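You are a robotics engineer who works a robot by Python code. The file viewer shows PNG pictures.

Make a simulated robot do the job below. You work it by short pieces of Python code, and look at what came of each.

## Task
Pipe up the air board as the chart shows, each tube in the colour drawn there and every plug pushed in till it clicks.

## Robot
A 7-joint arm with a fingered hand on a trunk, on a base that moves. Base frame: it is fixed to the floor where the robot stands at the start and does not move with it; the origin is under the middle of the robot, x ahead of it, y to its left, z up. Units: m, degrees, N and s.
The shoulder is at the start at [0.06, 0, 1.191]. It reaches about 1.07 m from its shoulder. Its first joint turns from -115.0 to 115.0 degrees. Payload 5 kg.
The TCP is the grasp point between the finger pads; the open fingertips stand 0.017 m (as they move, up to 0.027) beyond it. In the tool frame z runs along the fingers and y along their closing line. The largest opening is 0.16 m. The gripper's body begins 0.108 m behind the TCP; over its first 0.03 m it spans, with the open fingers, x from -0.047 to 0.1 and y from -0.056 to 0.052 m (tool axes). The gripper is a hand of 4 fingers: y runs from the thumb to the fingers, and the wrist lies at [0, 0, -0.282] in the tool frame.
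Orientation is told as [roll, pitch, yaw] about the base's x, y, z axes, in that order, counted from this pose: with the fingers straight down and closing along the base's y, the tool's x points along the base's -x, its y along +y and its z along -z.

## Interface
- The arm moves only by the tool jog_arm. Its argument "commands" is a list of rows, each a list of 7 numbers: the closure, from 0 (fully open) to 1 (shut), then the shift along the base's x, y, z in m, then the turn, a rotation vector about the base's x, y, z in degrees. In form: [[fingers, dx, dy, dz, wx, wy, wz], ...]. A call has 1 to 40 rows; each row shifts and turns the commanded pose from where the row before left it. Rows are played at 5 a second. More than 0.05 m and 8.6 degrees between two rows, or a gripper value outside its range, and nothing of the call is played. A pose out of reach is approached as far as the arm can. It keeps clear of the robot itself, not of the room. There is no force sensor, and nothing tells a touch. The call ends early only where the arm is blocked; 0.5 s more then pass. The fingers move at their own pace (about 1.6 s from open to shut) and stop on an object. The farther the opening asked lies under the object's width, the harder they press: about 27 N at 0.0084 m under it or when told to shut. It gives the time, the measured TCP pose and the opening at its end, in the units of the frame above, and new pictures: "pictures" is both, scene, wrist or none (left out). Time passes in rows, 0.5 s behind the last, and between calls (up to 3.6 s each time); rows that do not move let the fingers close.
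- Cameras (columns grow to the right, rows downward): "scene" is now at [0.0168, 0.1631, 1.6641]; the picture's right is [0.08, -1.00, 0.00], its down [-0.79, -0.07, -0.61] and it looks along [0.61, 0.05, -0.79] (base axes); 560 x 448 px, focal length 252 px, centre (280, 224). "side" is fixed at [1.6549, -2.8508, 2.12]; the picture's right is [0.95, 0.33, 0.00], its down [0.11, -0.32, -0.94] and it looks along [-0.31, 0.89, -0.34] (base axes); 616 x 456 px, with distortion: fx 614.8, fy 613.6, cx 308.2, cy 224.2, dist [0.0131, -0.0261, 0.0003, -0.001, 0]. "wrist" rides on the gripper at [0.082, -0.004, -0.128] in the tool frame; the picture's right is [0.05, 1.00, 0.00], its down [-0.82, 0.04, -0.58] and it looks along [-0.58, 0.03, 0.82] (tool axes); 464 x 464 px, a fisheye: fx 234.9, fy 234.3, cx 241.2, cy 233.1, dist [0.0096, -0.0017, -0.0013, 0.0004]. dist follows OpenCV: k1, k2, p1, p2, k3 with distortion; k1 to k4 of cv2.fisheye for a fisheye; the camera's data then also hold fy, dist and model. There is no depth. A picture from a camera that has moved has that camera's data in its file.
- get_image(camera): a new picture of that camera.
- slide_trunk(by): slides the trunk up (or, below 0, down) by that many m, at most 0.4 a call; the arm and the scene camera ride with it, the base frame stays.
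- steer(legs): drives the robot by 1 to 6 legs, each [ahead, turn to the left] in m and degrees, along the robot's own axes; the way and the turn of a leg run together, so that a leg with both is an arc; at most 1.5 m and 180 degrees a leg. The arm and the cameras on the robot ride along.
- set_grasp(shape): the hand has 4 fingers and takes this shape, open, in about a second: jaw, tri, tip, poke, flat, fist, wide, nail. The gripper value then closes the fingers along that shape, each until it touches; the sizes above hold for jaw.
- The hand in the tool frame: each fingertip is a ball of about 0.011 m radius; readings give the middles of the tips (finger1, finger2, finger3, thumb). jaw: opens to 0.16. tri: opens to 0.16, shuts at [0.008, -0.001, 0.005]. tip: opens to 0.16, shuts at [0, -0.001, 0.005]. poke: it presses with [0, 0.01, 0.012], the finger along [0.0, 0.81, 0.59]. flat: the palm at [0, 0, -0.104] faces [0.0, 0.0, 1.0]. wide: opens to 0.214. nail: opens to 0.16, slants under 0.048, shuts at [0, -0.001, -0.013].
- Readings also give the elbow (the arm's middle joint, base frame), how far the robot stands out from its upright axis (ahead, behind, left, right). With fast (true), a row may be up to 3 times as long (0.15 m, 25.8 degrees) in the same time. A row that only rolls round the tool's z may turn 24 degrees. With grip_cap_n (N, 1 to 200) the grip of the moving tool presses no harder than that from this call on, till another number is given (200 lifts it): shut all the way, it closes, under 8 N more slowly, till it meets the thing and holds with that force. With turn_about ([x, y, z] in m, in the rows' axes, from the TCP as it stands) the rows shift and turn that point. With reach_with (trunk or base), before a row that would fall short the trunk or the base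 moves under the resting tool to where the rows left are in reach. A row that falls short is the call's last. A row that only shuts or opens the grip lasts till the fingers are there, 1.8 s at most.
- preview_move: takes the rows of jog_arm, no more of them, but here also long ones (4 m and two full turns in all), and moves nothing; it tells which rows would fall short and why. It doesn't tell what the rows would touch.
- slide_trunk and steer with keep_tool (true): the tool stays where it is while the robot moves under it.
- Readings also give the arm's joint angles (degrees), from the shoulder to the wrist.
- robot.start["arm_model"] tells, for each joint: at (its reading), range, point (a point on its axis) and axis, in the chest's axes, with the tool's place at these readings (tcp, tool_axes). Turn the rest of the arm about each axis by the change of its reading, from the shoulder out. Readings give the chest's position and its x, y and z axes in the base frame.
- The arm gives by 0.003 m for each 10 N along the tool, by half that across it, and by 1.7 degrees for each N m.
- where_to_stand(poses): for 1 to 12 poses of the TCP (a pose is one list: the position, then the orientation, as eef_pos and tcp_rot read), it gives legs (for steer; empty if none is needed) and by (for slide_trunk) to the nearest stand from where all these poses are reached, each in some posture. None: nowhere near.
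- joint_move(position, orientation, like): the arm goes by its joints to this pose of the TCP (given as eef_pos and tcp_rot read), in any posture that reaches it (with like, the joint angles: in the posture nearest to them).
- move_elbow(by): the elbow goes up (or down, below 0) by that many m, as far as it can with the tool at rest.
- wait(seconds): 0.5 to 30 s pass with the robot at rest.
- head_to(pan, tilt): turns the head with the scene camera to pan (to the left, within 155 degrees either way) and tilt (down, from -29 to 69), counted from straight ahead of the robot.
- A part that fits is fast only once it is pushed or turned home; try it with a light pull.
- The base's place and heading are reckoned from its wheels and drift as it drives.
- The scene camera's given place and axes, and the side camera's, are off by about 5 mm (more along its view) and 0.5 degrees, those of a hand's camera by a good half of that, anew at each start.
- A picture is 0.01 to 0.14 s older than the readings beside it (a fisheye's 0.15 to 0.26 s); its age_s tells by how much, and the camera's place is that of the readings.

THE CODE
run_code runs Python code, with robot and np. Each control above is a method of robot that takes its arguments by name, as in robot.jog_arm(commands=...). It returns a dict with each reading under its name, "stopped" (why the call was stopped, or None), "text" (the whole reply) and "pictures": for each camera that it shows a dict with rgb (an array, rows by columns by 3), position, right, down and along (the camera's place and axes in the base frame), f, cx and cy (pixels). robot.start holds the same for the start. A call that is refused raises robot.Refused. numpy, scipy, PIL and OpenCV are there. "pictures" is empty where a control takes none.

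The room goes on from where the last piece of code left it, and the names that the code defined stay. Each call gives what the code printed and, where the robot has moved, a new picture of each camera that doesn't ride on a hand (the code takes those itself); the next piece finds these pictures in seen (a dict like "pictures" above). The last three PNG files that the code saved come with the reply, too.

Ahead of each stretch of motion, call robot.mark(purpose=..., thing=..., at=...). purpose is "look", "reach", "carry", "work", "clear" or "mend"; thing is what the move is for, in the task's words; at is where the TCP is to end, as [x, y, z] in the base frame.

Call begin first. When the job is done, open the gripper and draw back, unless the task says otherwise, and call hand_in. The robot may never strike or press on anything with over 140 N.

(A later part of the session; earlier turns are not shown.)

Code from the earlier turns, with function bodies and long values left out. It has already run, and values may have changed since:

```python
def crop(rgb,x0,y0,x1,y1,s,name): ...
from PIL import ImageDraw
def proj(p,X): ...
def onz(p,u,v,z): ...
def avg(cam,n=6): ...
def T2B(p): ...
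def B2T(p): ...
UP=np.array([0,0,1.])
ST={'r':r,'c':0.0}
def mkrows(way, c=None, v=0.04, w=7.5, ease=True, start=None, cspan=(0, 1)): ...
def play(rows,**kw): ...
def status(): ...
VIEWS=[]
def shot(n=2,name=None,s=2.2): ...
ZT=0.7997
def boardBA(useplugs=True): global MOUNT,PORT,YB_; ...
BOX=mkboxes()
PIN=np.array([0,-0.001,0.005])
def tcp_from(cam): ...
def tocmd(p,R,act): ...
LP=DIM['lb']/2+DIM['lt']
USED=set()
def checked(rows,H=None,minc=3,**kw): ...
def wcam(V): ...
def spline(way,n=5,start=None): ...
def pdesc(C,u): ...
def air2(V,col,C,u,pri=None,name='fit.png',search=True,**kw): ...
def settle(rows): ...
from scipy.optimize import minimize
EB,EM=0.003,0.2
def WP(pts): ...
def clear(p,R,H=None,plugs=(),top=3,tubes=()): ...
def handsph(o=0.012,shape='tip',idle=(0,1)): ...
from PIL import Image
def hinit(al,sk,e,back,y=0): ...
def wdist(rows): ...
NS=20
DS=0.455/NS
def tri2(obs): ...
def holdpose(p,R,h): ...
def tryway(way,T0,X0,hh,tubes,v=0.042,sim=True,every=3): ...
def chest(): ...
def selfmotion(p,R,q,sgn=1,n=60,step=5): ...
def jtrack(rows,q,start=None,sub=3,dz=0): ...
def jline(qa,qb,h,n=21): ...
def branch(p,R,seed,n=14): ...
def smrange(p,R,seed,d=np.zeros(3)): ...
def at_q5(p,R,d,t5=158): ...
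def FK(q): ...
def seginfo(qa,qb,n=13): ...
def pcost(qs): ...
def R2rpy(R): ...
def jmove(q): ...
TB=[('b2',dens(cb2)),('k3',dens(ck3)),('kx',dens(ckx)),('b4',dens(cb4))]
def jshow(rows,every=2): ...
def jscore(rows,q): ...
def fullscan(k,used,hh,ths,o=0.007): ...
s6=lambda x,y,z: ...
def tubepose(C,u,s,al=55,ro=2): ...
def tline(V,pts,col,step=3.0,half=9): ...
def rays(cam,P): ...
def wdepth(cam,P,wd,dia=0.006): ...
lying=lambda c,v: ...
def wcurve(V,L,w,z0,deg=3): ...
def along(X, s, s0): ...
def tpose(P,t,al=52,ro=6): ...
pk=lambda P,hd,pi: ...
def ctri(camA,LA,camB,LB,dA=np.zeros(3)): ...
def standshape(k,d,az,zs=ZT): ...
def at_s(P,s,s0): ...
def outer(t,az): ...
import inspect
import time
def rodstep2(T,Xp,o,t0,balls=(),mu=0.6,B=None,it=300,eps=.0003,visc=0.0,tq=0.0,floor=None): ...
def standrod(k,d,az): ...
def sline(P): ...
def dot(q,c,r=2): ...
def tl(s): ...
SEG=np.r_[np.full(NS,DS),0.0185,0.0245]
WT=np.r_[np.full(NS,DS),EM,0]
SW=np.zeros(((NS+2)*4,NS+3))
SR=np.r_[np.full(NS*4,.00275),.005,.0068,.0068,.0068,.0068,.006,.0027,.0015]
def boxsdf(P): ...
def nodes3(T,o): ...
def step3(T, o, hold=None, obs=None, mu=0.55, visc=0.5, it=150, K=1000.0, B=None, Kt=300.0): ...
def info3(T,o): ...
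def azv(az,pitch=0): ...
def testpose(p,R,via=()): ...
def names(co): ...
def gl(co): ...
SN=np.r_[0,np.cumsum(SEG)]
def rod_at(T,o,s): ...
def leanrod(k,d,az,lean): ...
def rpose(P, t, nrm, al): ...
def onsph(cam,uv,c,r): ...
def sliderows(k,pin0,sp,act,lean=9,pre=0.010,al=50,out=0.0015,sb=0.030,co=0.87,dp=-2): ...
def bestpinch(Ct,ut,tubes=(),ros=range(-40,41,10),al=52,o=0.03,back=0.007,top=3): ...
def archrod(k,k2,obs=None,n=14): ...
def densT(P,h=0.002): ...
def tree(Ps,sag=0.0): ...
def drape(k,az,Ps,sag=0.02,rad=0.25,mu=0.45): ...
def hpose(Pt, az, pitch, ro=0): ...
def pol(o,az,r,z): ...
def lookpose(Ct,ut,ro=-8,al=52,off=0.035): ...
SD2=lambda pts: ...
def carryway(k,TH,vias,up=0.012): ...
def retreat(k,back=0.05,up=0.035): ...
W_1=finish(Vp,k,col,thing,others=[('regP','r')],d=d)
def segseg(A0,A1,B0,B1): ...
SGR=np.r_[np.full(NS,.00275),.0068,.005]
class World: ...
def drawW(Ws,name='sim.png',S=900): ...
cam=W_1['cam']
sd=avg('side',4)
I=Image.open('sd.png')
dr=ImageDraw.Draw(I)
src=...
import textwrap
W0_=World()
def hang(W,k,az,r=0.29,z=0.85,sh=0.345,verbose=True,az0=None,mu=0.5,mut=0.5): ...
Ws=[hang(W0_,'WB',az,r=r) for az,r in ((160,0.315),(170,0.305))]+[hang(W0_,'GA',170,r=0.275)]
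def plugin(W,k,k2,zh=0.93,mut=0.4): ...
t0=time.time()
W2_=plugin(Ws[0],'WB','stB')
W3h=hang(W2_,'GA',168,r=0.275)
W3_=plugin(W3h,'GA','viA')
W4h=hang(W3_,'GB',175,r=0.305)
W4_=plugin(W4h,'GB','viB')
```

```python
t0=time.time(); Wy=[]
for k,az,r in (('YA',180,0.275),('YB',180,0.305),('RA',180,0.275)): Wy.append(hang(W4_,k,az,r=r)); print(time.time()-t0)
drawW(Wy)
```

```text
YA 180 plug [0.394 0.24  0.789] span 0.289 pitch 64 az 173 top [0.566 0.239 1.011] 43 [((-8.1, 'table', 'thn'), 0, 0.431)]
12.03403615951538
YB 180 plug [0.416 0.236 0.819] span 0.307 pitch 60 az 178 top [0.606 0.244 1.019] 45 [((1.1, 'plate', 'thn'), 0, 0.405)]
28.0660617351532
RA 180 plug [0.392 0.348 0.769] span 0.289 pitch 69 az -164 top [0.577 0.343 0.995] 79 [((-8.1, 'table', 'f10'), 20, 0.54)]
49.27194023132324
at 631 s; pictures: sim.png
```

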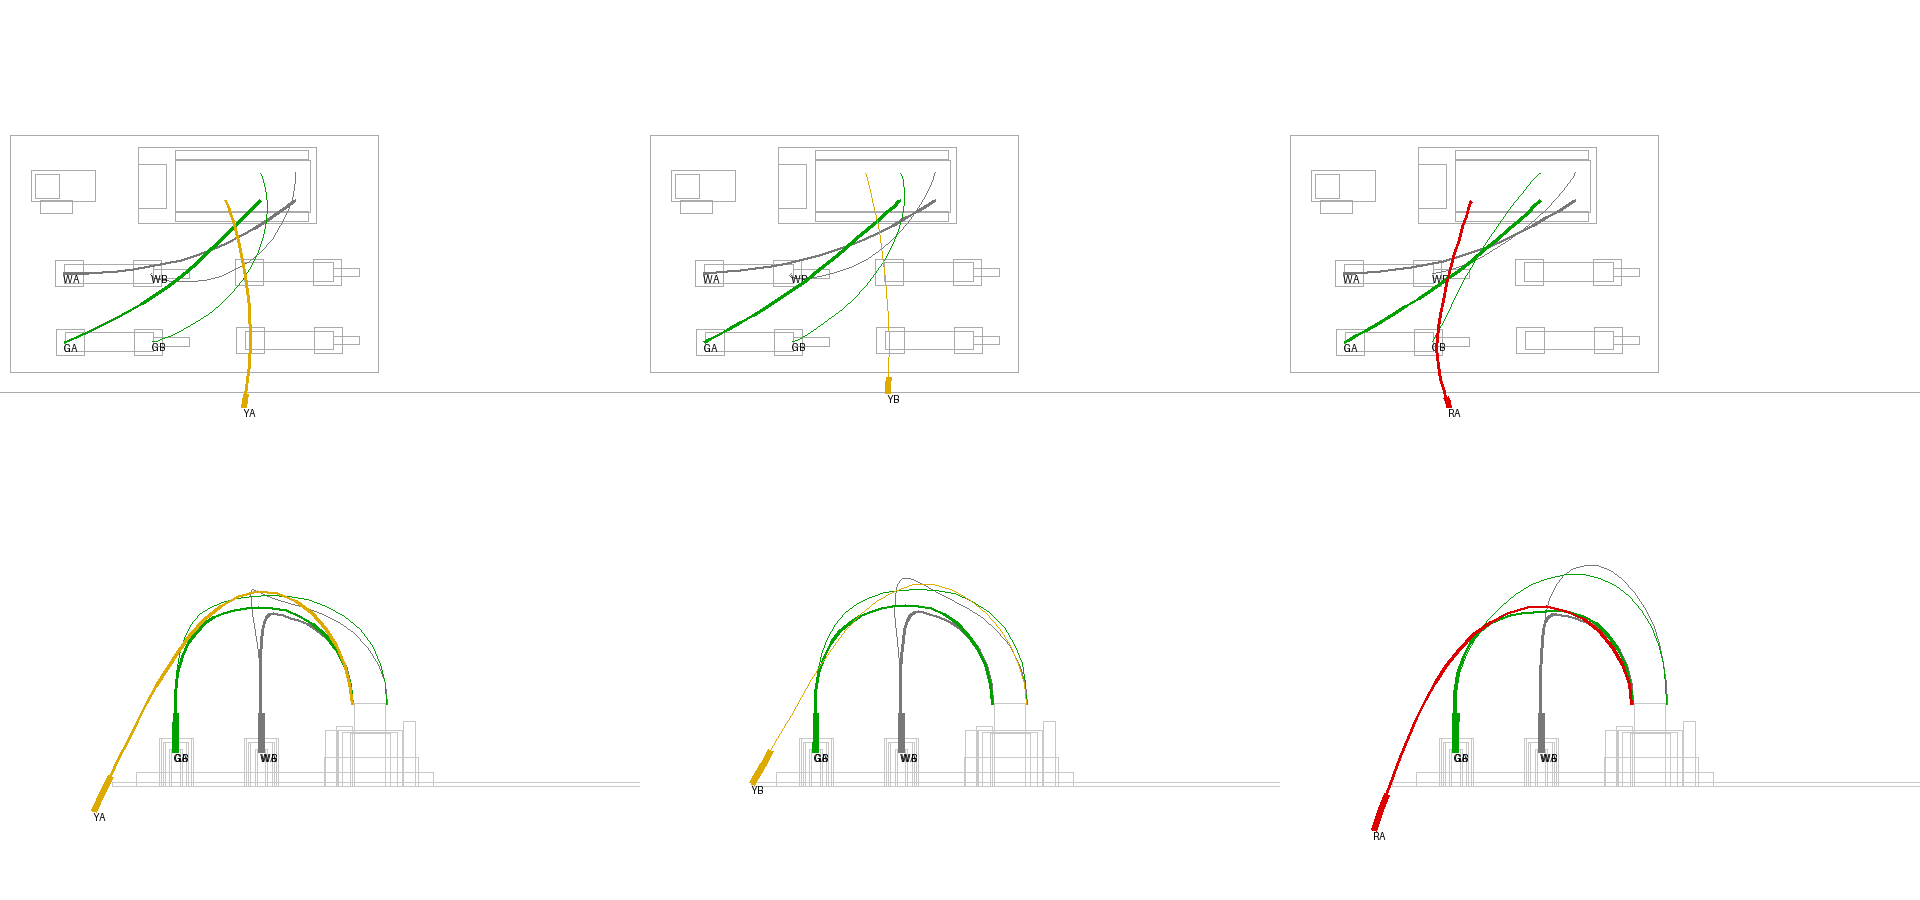

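```python
def lay(W,k,az,r=0.245,z=0.93,sh=0.345,az0=None,mu=0.42,mut=0.4,pitch=52):
    W=W.copy(); o=B2T(PORT[k]+UP*0.029); az0=az if az0 is None else az0; T=standrod(k,0.30,az0)[1]; P0=pol(o,az0,0.15,1.16)
    for i in range(6): T=step3(T,o,hold=(sh,P0,azv(az0,0)))
    W.add(k,T); W.move(k,sh,[(P0,azv(az0,0)),(pol(o,(az+az0)/2,r-0.03,1.05),azv((az+az0)/2,25)),(pol(o,az,r,z),azv(az,pitch))],mu=mu,mut=mut,kk=0.1,visc=1.5,h=0.015)
    W.hold[k]=None; n=W.relax(visc=5.0,mu=mu,mut=mut,n=70); print(k,az,info3(W.T[k],o),n,bestpinch(W.X(k)[-2],W.T[k][-1],top=1,o=0.024)); return W
t0=time.time(); Wy=[]
for k,az,az0 in (('YA',-112,-150),('YB',-115,-125),('RA',-108,-130)): Wy.append(lay(W4_,k,az,az0=az0)); print(time.time()-t0)
drawW(Wy)
```

```text
YA -112 plug [ 0.545 -0.03   0.815] span 0.340 pitch 34 az -146 top [0.684 0.171 0.988] 69 [((2.7, 'table', 'thn'), 0, 0.476)]
16.340020179748535
YB -115 plug [ 0.55  -0.065  0.813] span 0.388 pitch 29 az -129 top [0.69  0.184 0.977] 69 [((0.1, 'table', 'thn'), 0, 0.492)]
31.59076428413391
RA -108 plug [0.568 0.004 0.815] span 0.343 pitch 34 az -146 top [0.689 0.214 0.985] 69 [((2.8, 'table', 'thn'), 0, 0.496)]
49.3697829246521
at 631 s; pictures: sim.png
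```

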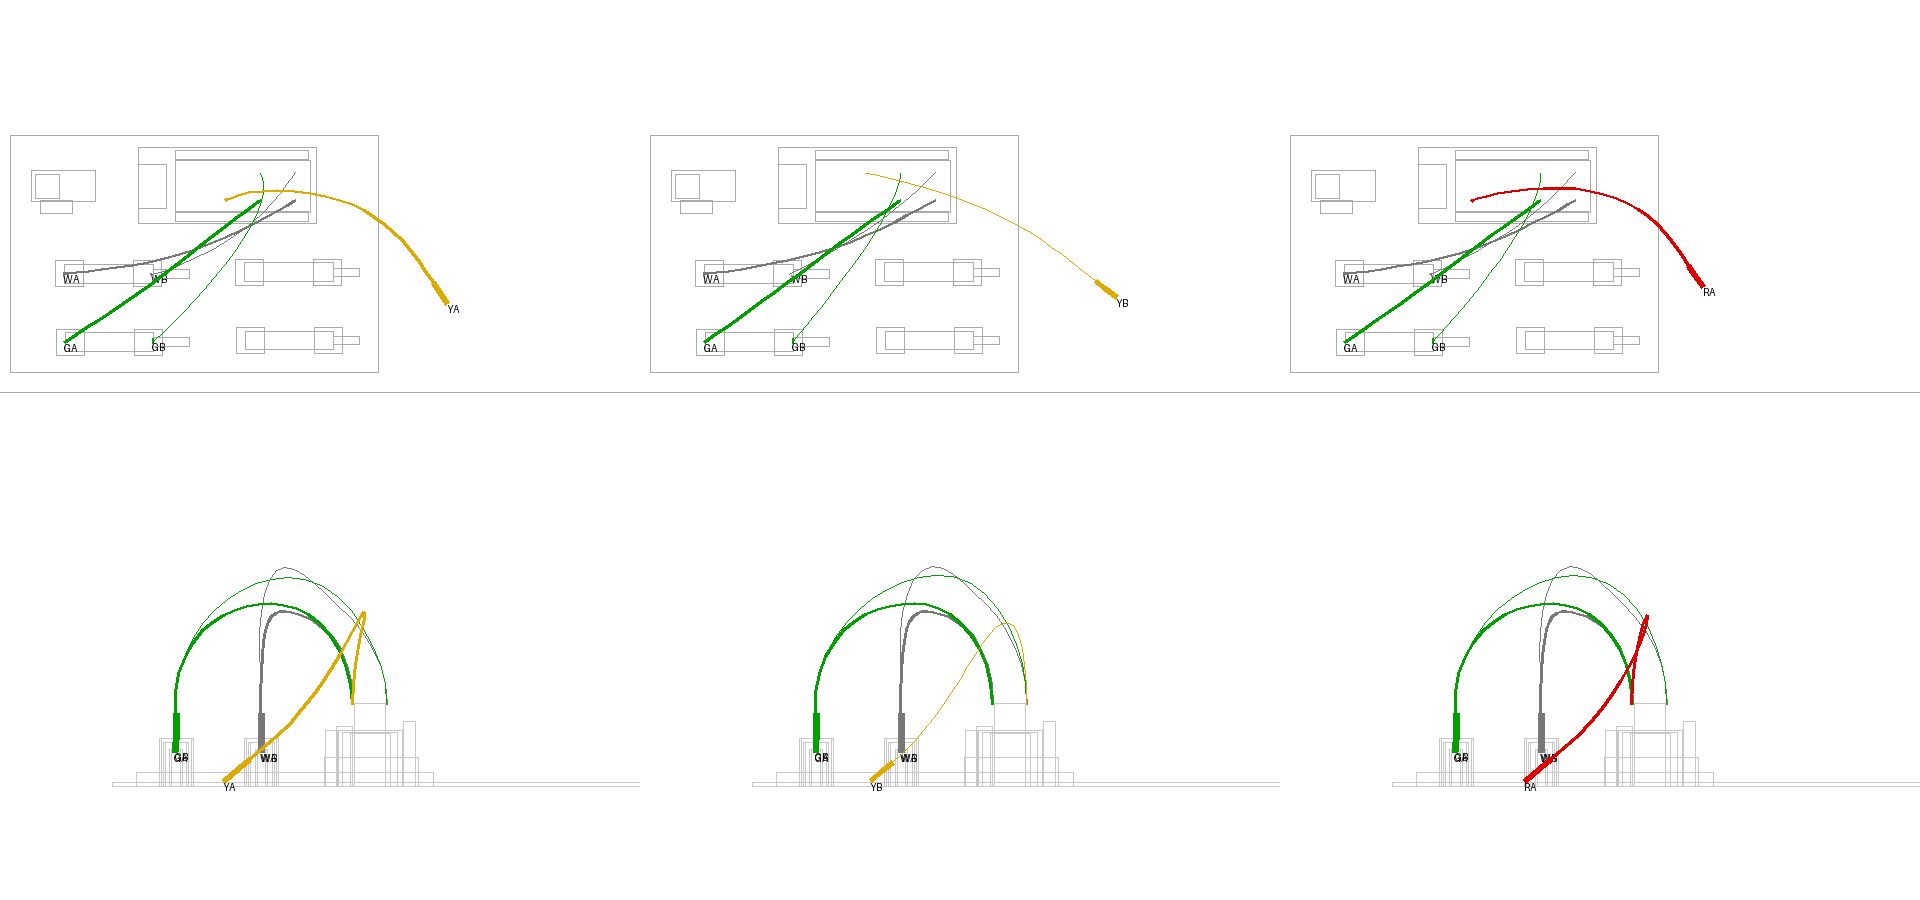

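```python
hh=hinit(56,-3,0,8,-1.5); ths=(-60,-50,-42,-35,-28,-22,-16,-8,0,10,20,30)
print('stB now'); fullscan('stB',USED,hh,ths)
print('after do/gr'); U2=USED|{'doA','doB','grA','grB'}; fullscan('stB',U2,hh,ths); fullscan('viA',U2|{'stB'},hh,ths); fullscan('viB',U2|{'stB','viA'},hh,ths)
print('do/gr'); fullscan('doA',USED|{'stB'},hh,ths); fullscan('doB',USED|{'stB','doA'},hh,ths); fullscan('grA',USED|{'stB','doA','doB'},hh,ths); fullscan('grB',U2,hh,ths)
```

```text
stB now
stB -60: -6 viBh/f3k1 w0.74 | -50: -1 virod/f30 w0.71 | -42: 7 virod/f3k1 w0.68 | -35: 8 stbar/th0 w0.66 | -28: 8 grAh/f30 w0.63 | -22: 2 grAh/f30 w0.61 | -16: 6 grAh/f30 w0.59 | -8: 6 doAh/f3n w0.56 | 0: 0 doAh/f3n w0.54 | 10: -2 doAh/f30 w0.51 | 20: -2 doAh/f30 w0.49 | 30: 2 doAh/f3k1 w0.48
after do/gr
stB -60: -6 viBh/f3k1 w0.74 | -50: -1 virod/f30 w0.71 | -42: 7 virod/f3k1 w0.68 | -35: 8 stbar/th0 w0.66 | -28: 8 plug grA/f3n w0.63 | -22: 2 grAh/f30 w0.61 | -16: 6 grAh/f30 w0.59 | -8: -2 plug doA/f10 w0.56 | 0: -8 plug doA/f10 w0.54 | 10: -12 plug doA/f30 w0.51 | 20: -10 plug doA/f30 w0.49 | 30: -1 plug doA/f31 w0.48
viA -60: 9 vibar/f2n w0.81 | -50: 9 vibar/f2n w0.78 | -42: 9 vibar/f2n w0.76 | -35: 9 vibar/f2n w0.74 | -28: 9 vibar/f2n w0.71 | -22: 9 vibar/f2n w0.69 | -16: 9 vibar/f2n w0.67 | -8: -3 viBh/f30 w0.64 | 0: -14 viBh/f30 w0.62 | 10: -14 viBh/f30 w0.58 | 20: -11 viBh/f30 w0.55 | 30: -4 viBh/f3k1 w0.53
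viB -60: 8 vibar/th0 w0.71 | -50: 8 vibar/th0 w0.68 | -42: 8 vibar/th0 w0.66 | -35: 8 vibar/th0 w0.63 | -28: 8 vibar/thn w0.61 | -22: 8 vibar/thn w0.59 | -16: 7 vibar/thn w0.57 | -8: -2 plug grA/f10 w0.55 | 0: -8 plug grA/f10 w0.52 | 10: -12 plug grA/f30 w0.49 | 20: -10 plug grA/f30 w0.47 | 30: -1 plug grA/f31 w0.45
do/gr
doA -60: -10 grbar/f30 w0.64 | -50: -10 grbar/f30 w0.61 | -42: -6 grbar/f30 w0.58 | -35: -2 grbar/f3k1 w0.56 | -28: -2 grBh/f30 w0.54 | -22: -1 grBh/f30 w0.52 | -16: 4 grBh/f3k1 w0.50 | -8: -4 doBh/f30 w0.48 | 0: -14 doBh/f30 w0.46 | 10: -14 doBh/f30 w0.44 | 20: -11 doBh/f30 w0.43 | 30: -5 doBh/f3k1 w0.42
doB -60: -6 grBh/f3k1 w0.56 | -50: 5 grBh/f31 w0.53 | -42: 7 grrod/f3k1 w0.50 | -35: 8 dobar/th0 w0.48 | -28: 8 dobar/thn w0.46 | -22: 8 dobar/thn w0.45 | -16: 7 dobar/thn w0.43 | -8: 7 dobar/thn w0.42 | 0: 7 dobar/thn w0.41 | 10: 7 dobar/thn w0.40 | 20: 7 dobar/thn w0.39 | 30: 7 dobar/thn w0.40
grA -60: 9 grbar/f2n w0.60 | -50: 9 grbar/f2n w0.58 | -42: 9 grbar/f2n w0.55 | -35: 9 grbar/f2n w0.53 | -28: 9 grbar/f2n w0.51 | -22: 9 grbar/f2n w0.49 | -16: 9 grbar/f2n w0.48 | -8: -3 grBh/f30 w0.46 | 0: -14 grBh/f30 w0.43 | 10: -14 grBh/f30 w0.41 | 20: -11 grBh/f30 w0.40 | 30: -5 grBh/f3k1 w0.39
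grB -60: 8 grbar/th0 w0.52 | -50: 8 grbar/th0 w0.49 | -42: 8 grbar/th0 w0.47 | -35: 8 grbar/th0 w0.45 | -28: 8 grbar/thn w0.43 | -22: 8 grbar/thn w0.42 | -16: 7 grbar/thn w0.41 | -8: 7 grbar/thn w0.39 | 0: 7 grbar/thn w0.38 | 10: 7 grbar/thn w0.37 | 20: 7 grbar/thn w0.36 | 30: 7 grbar/thn w0.36
at 631 s; pictures: none, as the robot has not moved
```

```python
sc=avg('scene',6); sd=avg('side',6); crop(sc['rgb'],240,200,380,280,9,'sc.png'); crop(sd['rgb'],305,200,370,275,14,'sd.png')
for i in (-1,): pass
for nm,P in TB: print(nm,np.round(B2T(P)[[0,len(P)//4,len(P)//2,3*len(P)//4,-1]],3).tolist())
ids=[i for i,W_3 in enumerate(VIEWS) if abs(W_3['eef'][0][2]-0.9772)<1e-3]; print(ids); crop(VIEWS[ids[-1]]['rgb'],210,0,430,280,4,'a.png')
```

```text
b2 [[0.671, 0.266, 0.886], [0.712, 0.213, 0.959], [0.756, 0.118, 0.92], [0.801, 0.027, 0.867], [0.852, -0.065, 0.82]]
k3 [[0.71, 0.218, 0.886], [0.782, 0.183, 0.939], [0.844, 0.104, 0.883], [0.863, 0.015, 0.816], [0.848, -0.099, 0.811]]
kx [[0.71, 0.17, 0.886], [0.73, 0.084, 0.952], [0.756, -0.025, 0.898], [0.78, -0.128, 0.833], [0.807, -0.243, 0.802]]
b4 [[0.672, 0.218, 0.886], [0.703, 0.135, 0.952], [0.742, 0.032, 0.897], [0.78, -0.067, 0.831], [0.822, -0.178, 0.803]]
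[215]
at 631 s; pictures: sc.png, sd.png, a.png
```

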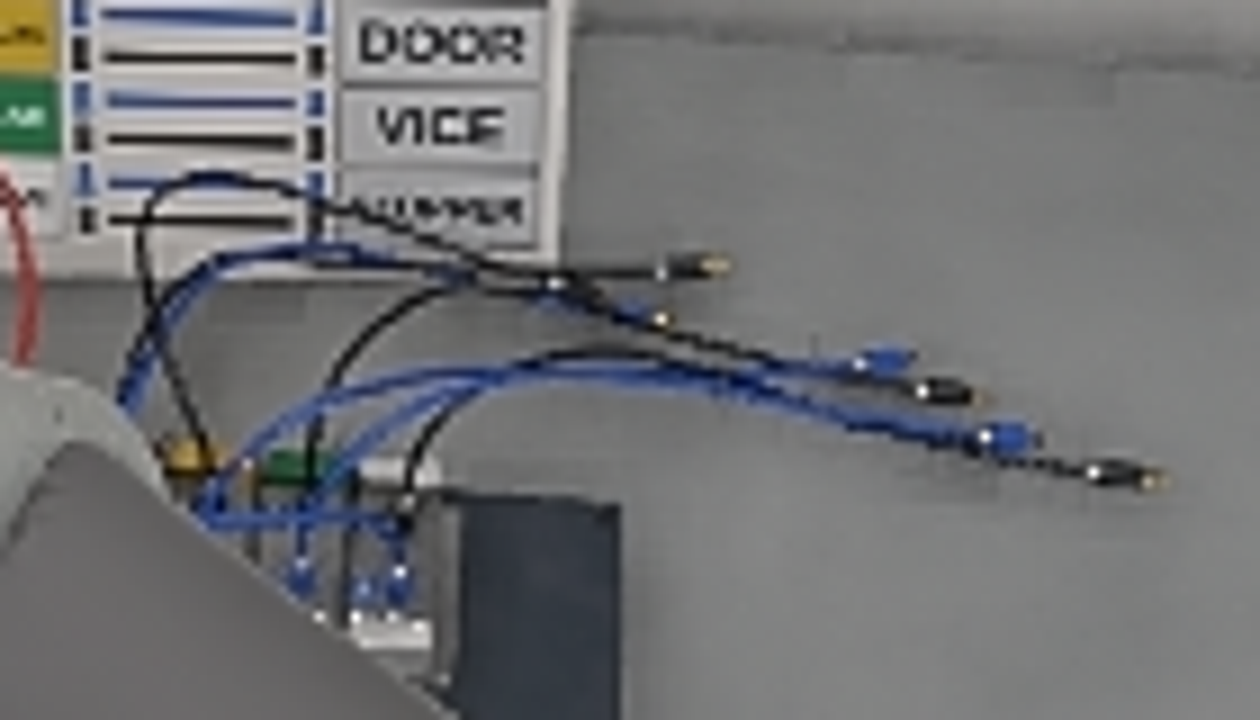

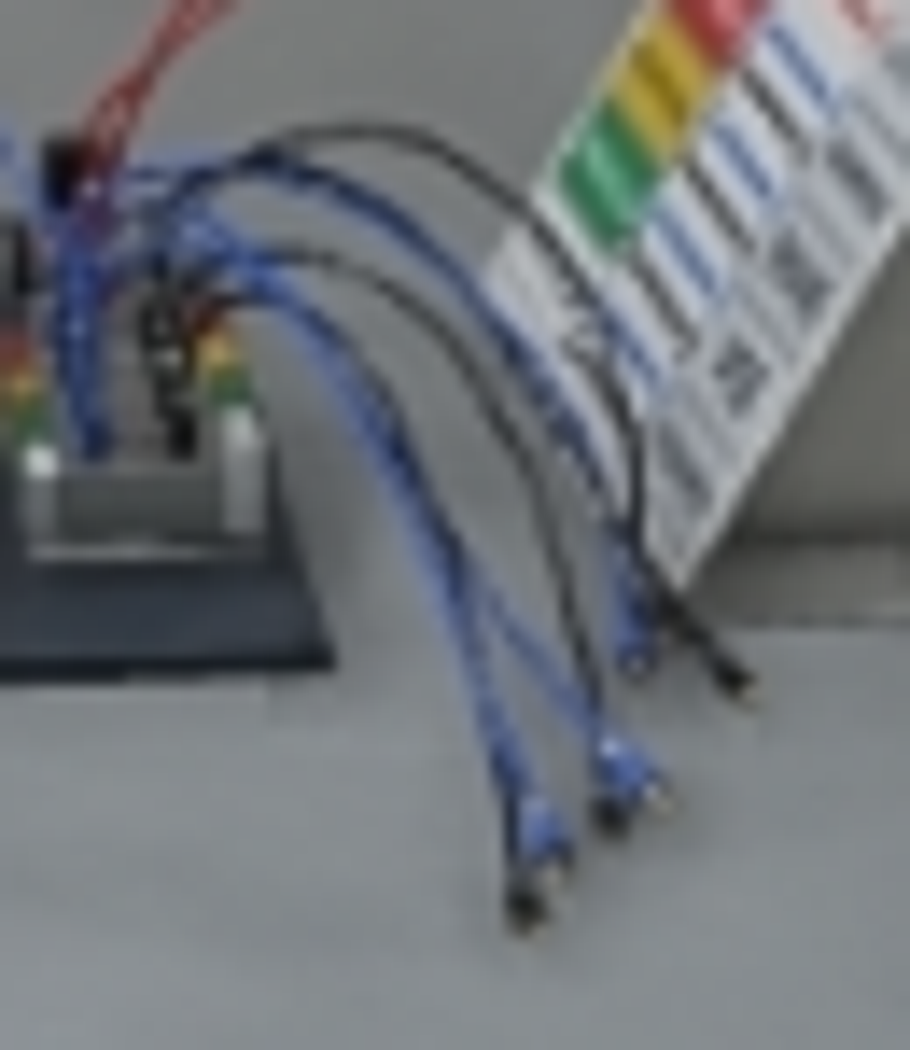

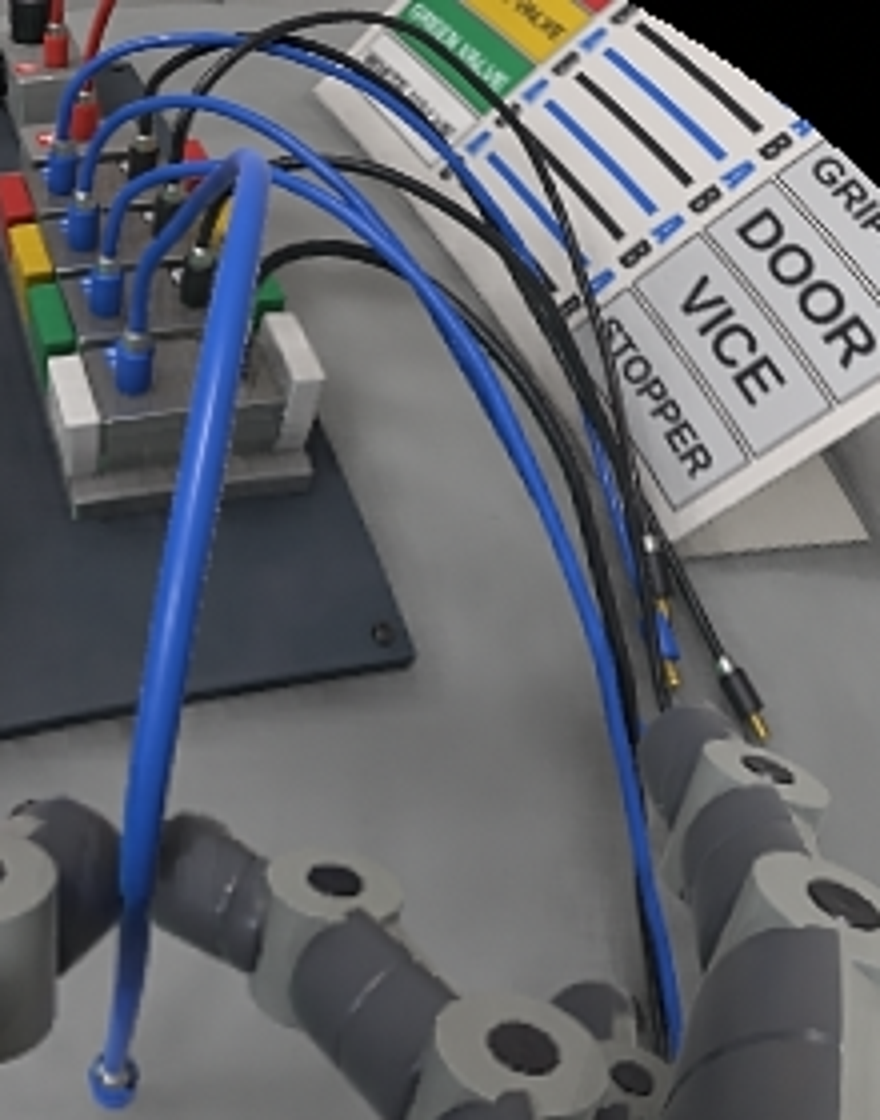

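```python
WAT=[('WA',T2B(densT(W0_.X('WA')[:NS+1]+np.outer(np.sin(np.linspace(0,np.pi,NS+1))**2,[-0.015,0,-0.005]),0.005)))]
way=[hpose((0.48,0.42,0.985),-188,135),hpose((0.50,0.25,1.01),-160,108),hpose((0.60,0.04,0.99),-118,92),hpose((0.74,-0.075,0.92),-88,88),hpose((0.808,-0.112,0.868),-74,86,4)]
rows=settle(mkrows(spline(way),c=0.84,v=0.045,w=8)); q=ST['r']['joint angles']; print(jscore(rows,q),wdist(rows),np.round(jtrack(rows,q)[-1][0]))
ok=checked(rows,plugs=USED,tubes=TB+WAT,minc=8)
```

```text
q6 85 err 0.000 q1max 56 q5max 110 elz 1.26-1.42 (0.35, 7, 0.658) [  49.  107.   79.   77.   97.  -89. -134.]
rows 22 clear ((7.8, 'kx', 'thn'), 20) every row is in reach
at 631 s; pictures: scene, side
```

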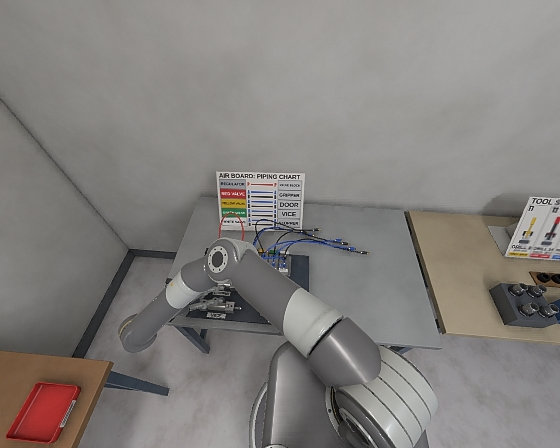

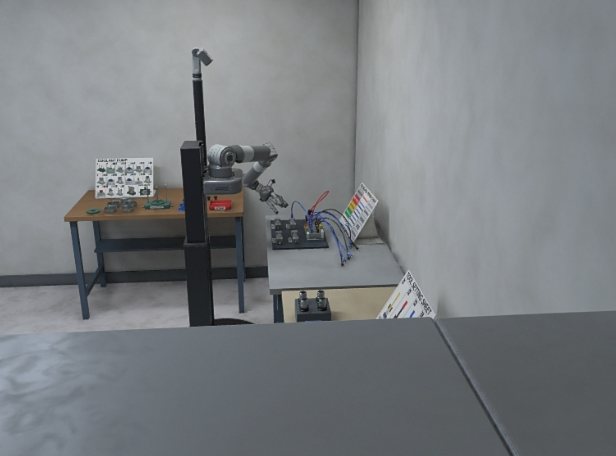

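```python
way[-1]=hpose((0.81,-0.118,0.87),-74,86,4); rows=settle(mkrows(spline(way),c=0.84,v=0.045,w=8))
if checked(rows,plugs=USED,tubes=TB+WAT,minc=8):
    robot.mark(purpose='reach',thing='blue tube (GREEN VALVE A to VICE A)',at=[float(x) for x in way[-1][0]-UP*0.04]); play(rows); status(); V=shot(4,'w.png'); crop(V['rgb'],190,100,320,290,5.5,'a.png')
```

```text
rows 22 clear ((12.3, 'kx', 'thn'), 20) every row is in reach
t 636.2 tcp [0.7924 0.2074 0.8753] T [ 0.8104 -0.1187  0.8753] rot [3.2, -3.8, -53.5] open 0.0243 | meas-cmd mm [ 0.3 -1.2  0.3] deg [ 0.03  0.18 -0.04] q [47.4, 101.0, 72.8, 76.7, 101.3, -82.1, -136.2]
at 636 s; pictures: scene, side, w.png, a.png
```

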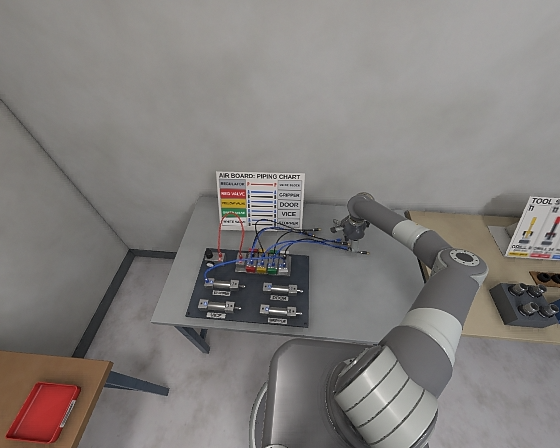

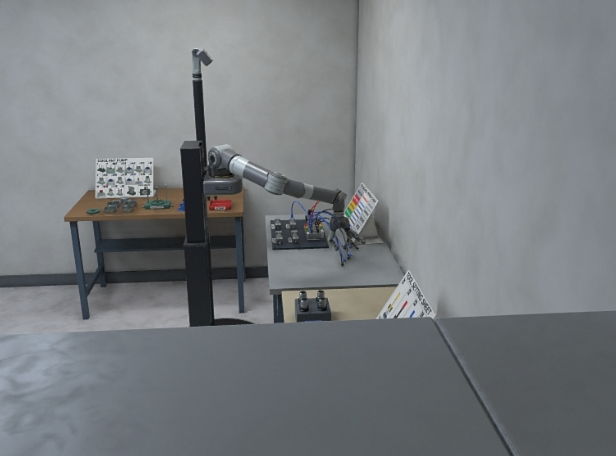

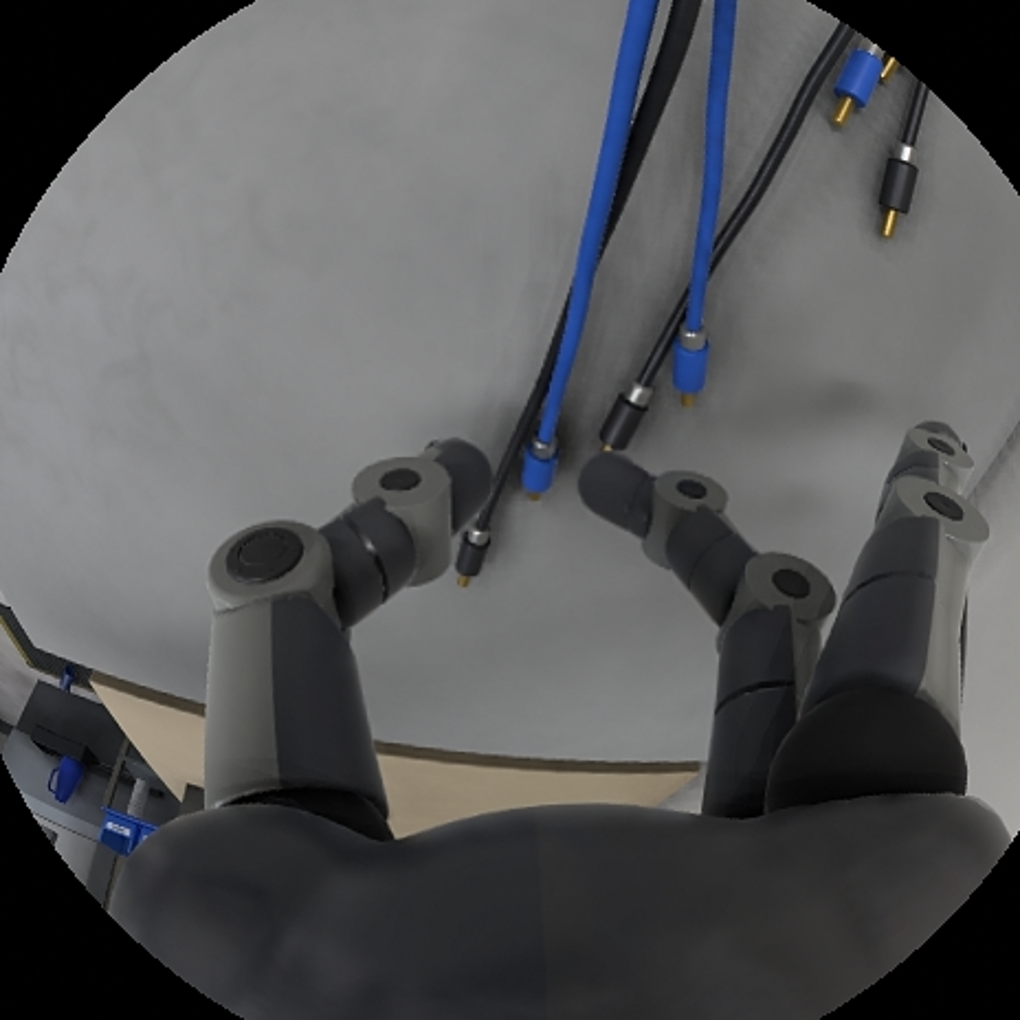

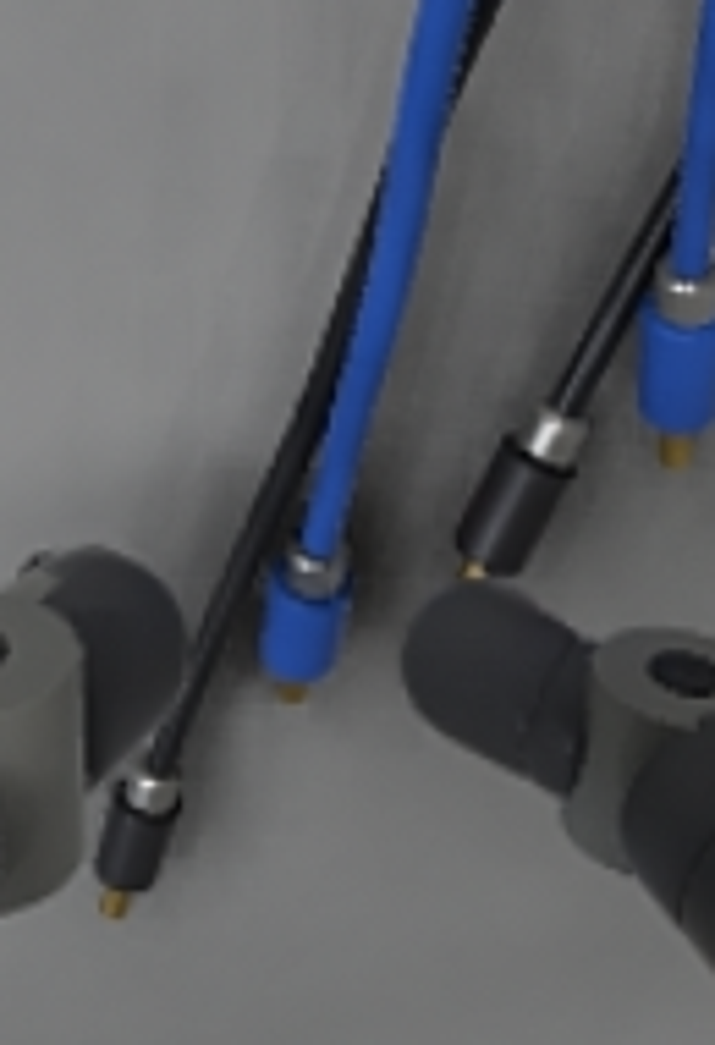

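```python
cam=wcam(V); act=tcp_from(cam)
C=onz(cam,*WP([(540,470)])[0],ZT+0.011); C,u=air2(V,'b',C,T2B(azv(-82,20))); C=onz(cam,*proj(cam,C),ZT+0.0027*np.sqrt(1-u[2]**2)-u[2]*LP); print('GA',pdesc(C,u)); Cga,uga=C,u
Lb,wb=tline(V,WP([(547,432),(560,380),(580,300),(600,210),(620,110),(640,20)]),'b'); Xb=B2T(wcurve(V,Lb,wb,(C-u*0.023)[2],deg=2)); print(np.round(Xb[::6],4))
Ck=onz(cam,*WP([(473,556)])[0],ZT+0.008); Ck,uk=air2(V,'k',Ck,T2B(azv(-92,8)),name=None); Ck=onz(cam,*proj(cam,Ck),ZT+0.0072); print('WB',pdesc(Ck,uk))
Lk,wk=tline(V,WP([(482,525),(500,480),(520,432),(545,375)]),'k',half=6); print(np.round(B2T(wdepth(cam,Lk,wk,0.0055))[::3],4))
Lk2,wk2=tline(V,WP([(630,170),(655,100),(685,20)]),'k',half=9); print(np.round(B2T(wdepth(cam,Lk2,wk2,0.0055))[::4],4))
```

```text
air: T [ 0.8254 -0.1458  0.8165] head 304.5 pitch 18.5 score 48 rms 0.49 n 81 [1.4 1.3 2.7 0.5 0.9]
air2: T [ 0.8255 -0.146   0.8161] head 304.0 pitch 18.9 cost 375 n 646 dist 0.2177
GA T [ 0.8271 -0.1496  0.8101] head 304.0 pitch 18.9
dia 5.39
[[ 0.8227 -0.1289  0.8176]
 [ 0.8198 -0.1092  0.8229]
 [ 0.8174 -0.0914  0.829 ]
 [ 0.8146 -0.0754  0.8355]
 [ 0.8112 -0.0612  0.8419]
 [ 0.8083 -0.0483  0.8485]
 [ 0.8059 -0.0367  0.8548]
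 [ 0.8035 -0.0261  0.8608]
 [ 0.8012 -0.0164  0.8662]
 [ 0.7989 -0.0072  0.8711]
 [ 0.797   0.0016  0.8754]]
air: T [ 0.8105 -0.2108  0.8076] head 292.0 pitch 1.0 score 64 rms 0.43 n 99 [1.6 2.5 3.  0.5 1.2]
air2: T [ 0.8104 -0.2107  0.8076] head 292.1 pitch 1.4 cost 398 n 515 dist 0.2609
WB T [ 0.8105 -0.2113  0.8069] head 292.1 pitch 1.4
[[ 0.8041 -0.1561  0.8497]
 [ 0.8352 -0.2668  0.6874]
 [ 0.858  -0.3256  0.5776]
 [ 0.8161 -0.1467  0.7984]
 [ 0.8139 -0.1202  0.82  ]
 [ 0.8142 -0.1111  0.8219]]
[[ 0.8156 -0.0246  0.8315]
 [ 0.8099 -0.0186  0.8554]
 [ 0.8074 -0.0129  0.8663]
 [ 0.8063 -0.007   0.8715]
 [ 0.805  -0.0018  0.8773]
 [ 0.8039  0.0034  0.8818]
 [ 0.8027  0.0087  0.8853]]
at 636 s; pictures: fit.png
```

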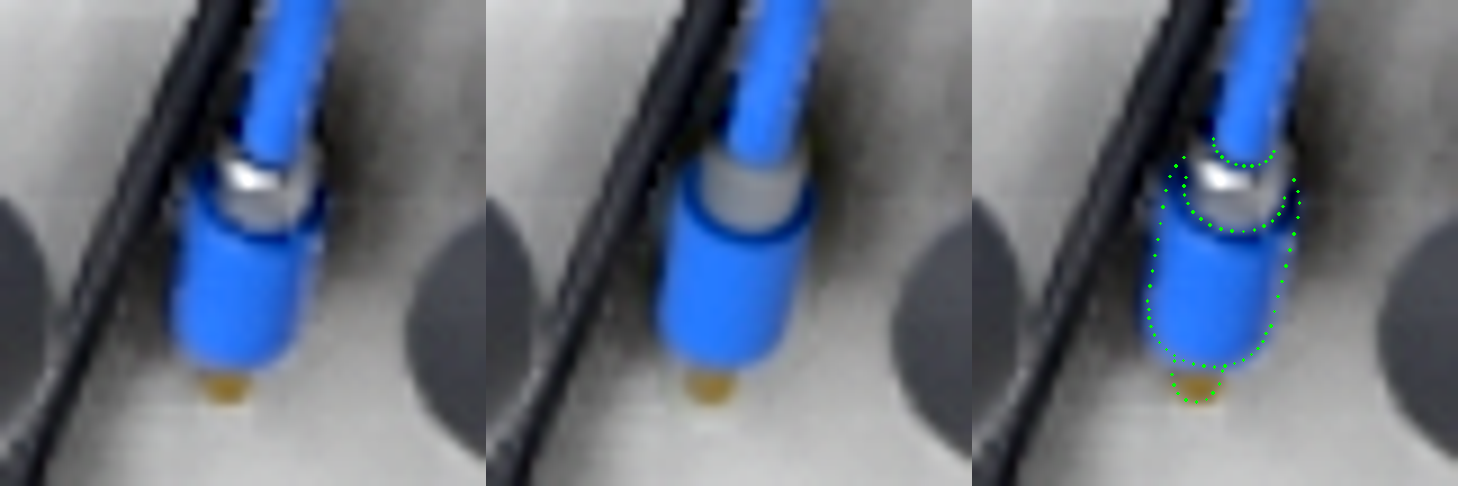

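```python
Pt=np.array([0.811,-0.060,0.8425]); tt=azv(-77,25); camP,LP_=cam,Lb
p,R=tpose(T2B(Pt+UP*0.017),T2B(tt),58,4); rows=settle(mkrows([tocmd(p,R,act)],c=0.85,v=0.025))
if checked(rows,plugs=USED):
    play(rows); status(); V=shot(4,'w.png')
```

```text
rows 5 clear ((41.5, 'table', 'thn'), 3) every row is in reach
t 637.5 tcp [0.7691 0.2622 0.8657] T [ 0.8104 -0.0592  0.8657] rot [3.7, -6.9, -56.1] open 0.0243 | meas-cmd mm [ 1.2 -0.5  1.1] deg [ 0.02  0.23 -0.07] q [41.4, 100.5, 70.3, 78.8, 98.0, -82.0, -124.0]
at 638 s; pictures: scene, side, w.png
```

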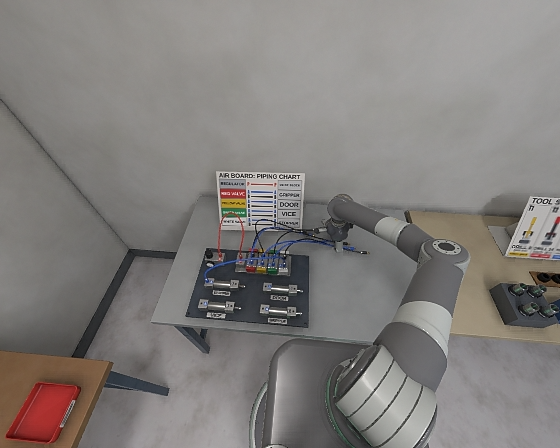

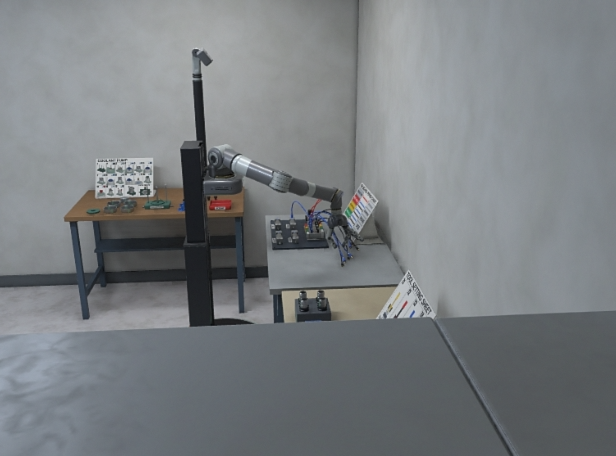

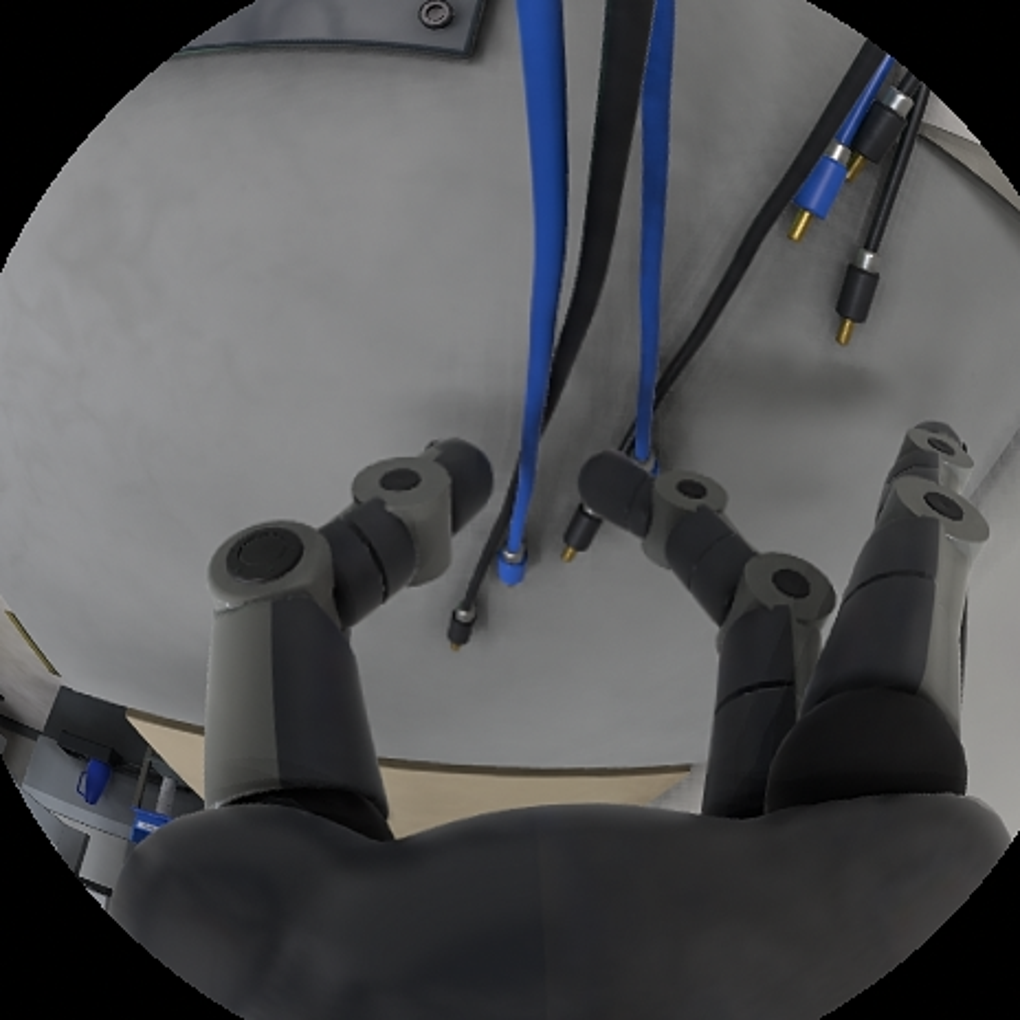

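```python
cam=wcam(V); act=tcp_from(cam)
Cn,un=air2(V,'b',Cga,uga,name=None); X_,e=tri2([(cam,proj(cam,Cn)),(camP,proj(camP,Cga))]); print('plug two-view',B2T(X_),e)
Lb,wb=tline(V,WP([(516,540),(523,490),(533,420),(542,340),(550,250),(548,170),(543,80)]),'b'); Xb=B2T(wcurve(V,Lb,wb,(Cga-uga*0.024)[2],deg=3)); Xw=B2T(wdepth(cam,Lb,wb,0.0054)); Yc=ctri(cam,Lb[::3],camP,LP_)
for a_,b_,c_ in list(zip(Xb[::3],Xw[::3],Yc))[:16]: print(np.round(a_,4),np.round(b_,4),np.round(B2T(c_[:3]),4),round(c_[3],2))
print('visual crossing',B2T(onz(cam,*WP([(529,448)])[0],0.842)))
```

```text
air: T [ 0.8272 -0.1553  0.806 ] head 304.2 pitch 16.3 score 42 rms 0.46 n 73 [2.4 3.2 3.5 0.7 1.1]
air2: T [ 0.8266 -0.1524  0.8081] head 304.3 pitch 17.5 cost 263 n 394 dist 0.2575
plug two-view [ 0.8261 -0.1486  0.8117] [[0.5, 0.1], [-0.5, -0.2]]
dia 5.22
[ 0.8214 -0.126   0.8179] [ 0.8238 -0.1348  0.8089] [ 0.8082 -0.0772  0.8681] 0.0
[ 0.819  -0.1102  0.8222] [ 0.8216 -0.1191  0.8123] [ 0.8064 -0.0659  0.8715] 0.0
[ 0.817  -0.0954  0.827 ] [ 0.8191 -0.1025  0.8185] [ 0.8078 -0.0651  0.8635] 0.0
[ 0.8149 -0.0818  0.8319] [ 0.8151 -0.0825  0.831 ] [ 0.8092 -0.064   0.8551] 0.0
[ 0.8124 -0.0693  0.8369] [ 0.8123 -0.069   0.8373] [ 0.808  -0.0564  0.8552] 0.0
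[ 0.8096 -0.0579  0.8419] [ 0.8121 -0.065   0.831 ] [ 0.8039 -0.0413  0.8674] 0.0
[ 0.8072 -0.0473  0.847 ] [ 0.8097 -0.0544  0.8353] [ 0.8008 -0.0298  0.8765] 0.0
[ 0.8052 -0.0376  0.8522] [ 0.8058 -0.0392  0.8493] [ 0.8002 -0.0245  0.8764] 0.0
[ 0.8034 -0.0288  0.8572] [ 0.8036 -0.0291  0.8565] [ 0.7993 -0.0188  0.8774] 0.0
[ 0.8014 -0.0208  0.862 ] [ 0.8028 -0.0239  0.8551] [ 0.7978 -0.0125  0.8805] 0.0
[ 0.7996 -0.0135  0.8666] [ 0.8013 -0.0171  0.8577] [ 0.7966 -0.0071  0.8825] 0.0
[ 0.7978 -0.0069  0.871 ] [ 0.7989 -0.0091  0.8648] [ 0.7945 -0.0002  0.8898] 0.0
[ 0.7963 -0.0009  0.8752] [ 0.797  -0.0022  0.8711] [0.7939 0.0035 0.8892] 0.47
[0.795  0.0046 0.8791] [0.7954 0.0039 0.8766] [0.7944 0.0056 0.883 ] 1.58
[0.7938 0.0096 0.8827] [0.794  0.0093 0.8814] [0.7948 0.008  0.8761] 2.79
[0.7925 0.0141 0.8859] [0.7927 0.0138 0.8844] [0.7951 0.0107 0.8682] 4.43
visual crossing [ 0.81   -0.0601  0.842 ]
at 638 s; pictures: none, as the robot has not moved
```

```python
def tubepinch(Pt,act,cap=8,c1=0.9):
    d=T2B(np.array(Pt,float))-(act[0]+act[1]@PIN); print(np.round(B2T(d),4),clear(act[0]+d,act[1],handsph(0.02),top=1))
    play([[(ST['c']+c1)/2]+list(map(float,d*.6))+[0,0,0],[c1]+list(map(float,d*.4))+[0,0,0],[c1,0,0,0,0,0,0],[1,0,0,0,0,0,0]],grip_cap_n=cap); status(); t=np.array(ST['r']['fingertips']); print('pad distance %.1f'%(np.linalg.norm(t[1]-t[3])*1e3)); return shot(3,'w.png')
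V=tubepinch((0.8098,-0.0588,0.8443),act)
```

```text
[-0.0014  0.0019 -0.0152] [(26.4, 'table', 'thn')]
t 639.5 tcp [0.7676 0.2637 0.8509] T [ 0.8096 -0.0572  0.8509] rot [3.9, -6.7, -56.0] open 0.0 | meas-cmd mm [ 1.8 -0.2  1.6] deg [0.29 0.18 0.06] q [40.8, 101.6, 69.6, 77.7, 97.0, -80.7, -124.5]
pad distance 25.4
at 640 s; pictures: scene, side, w.png
```

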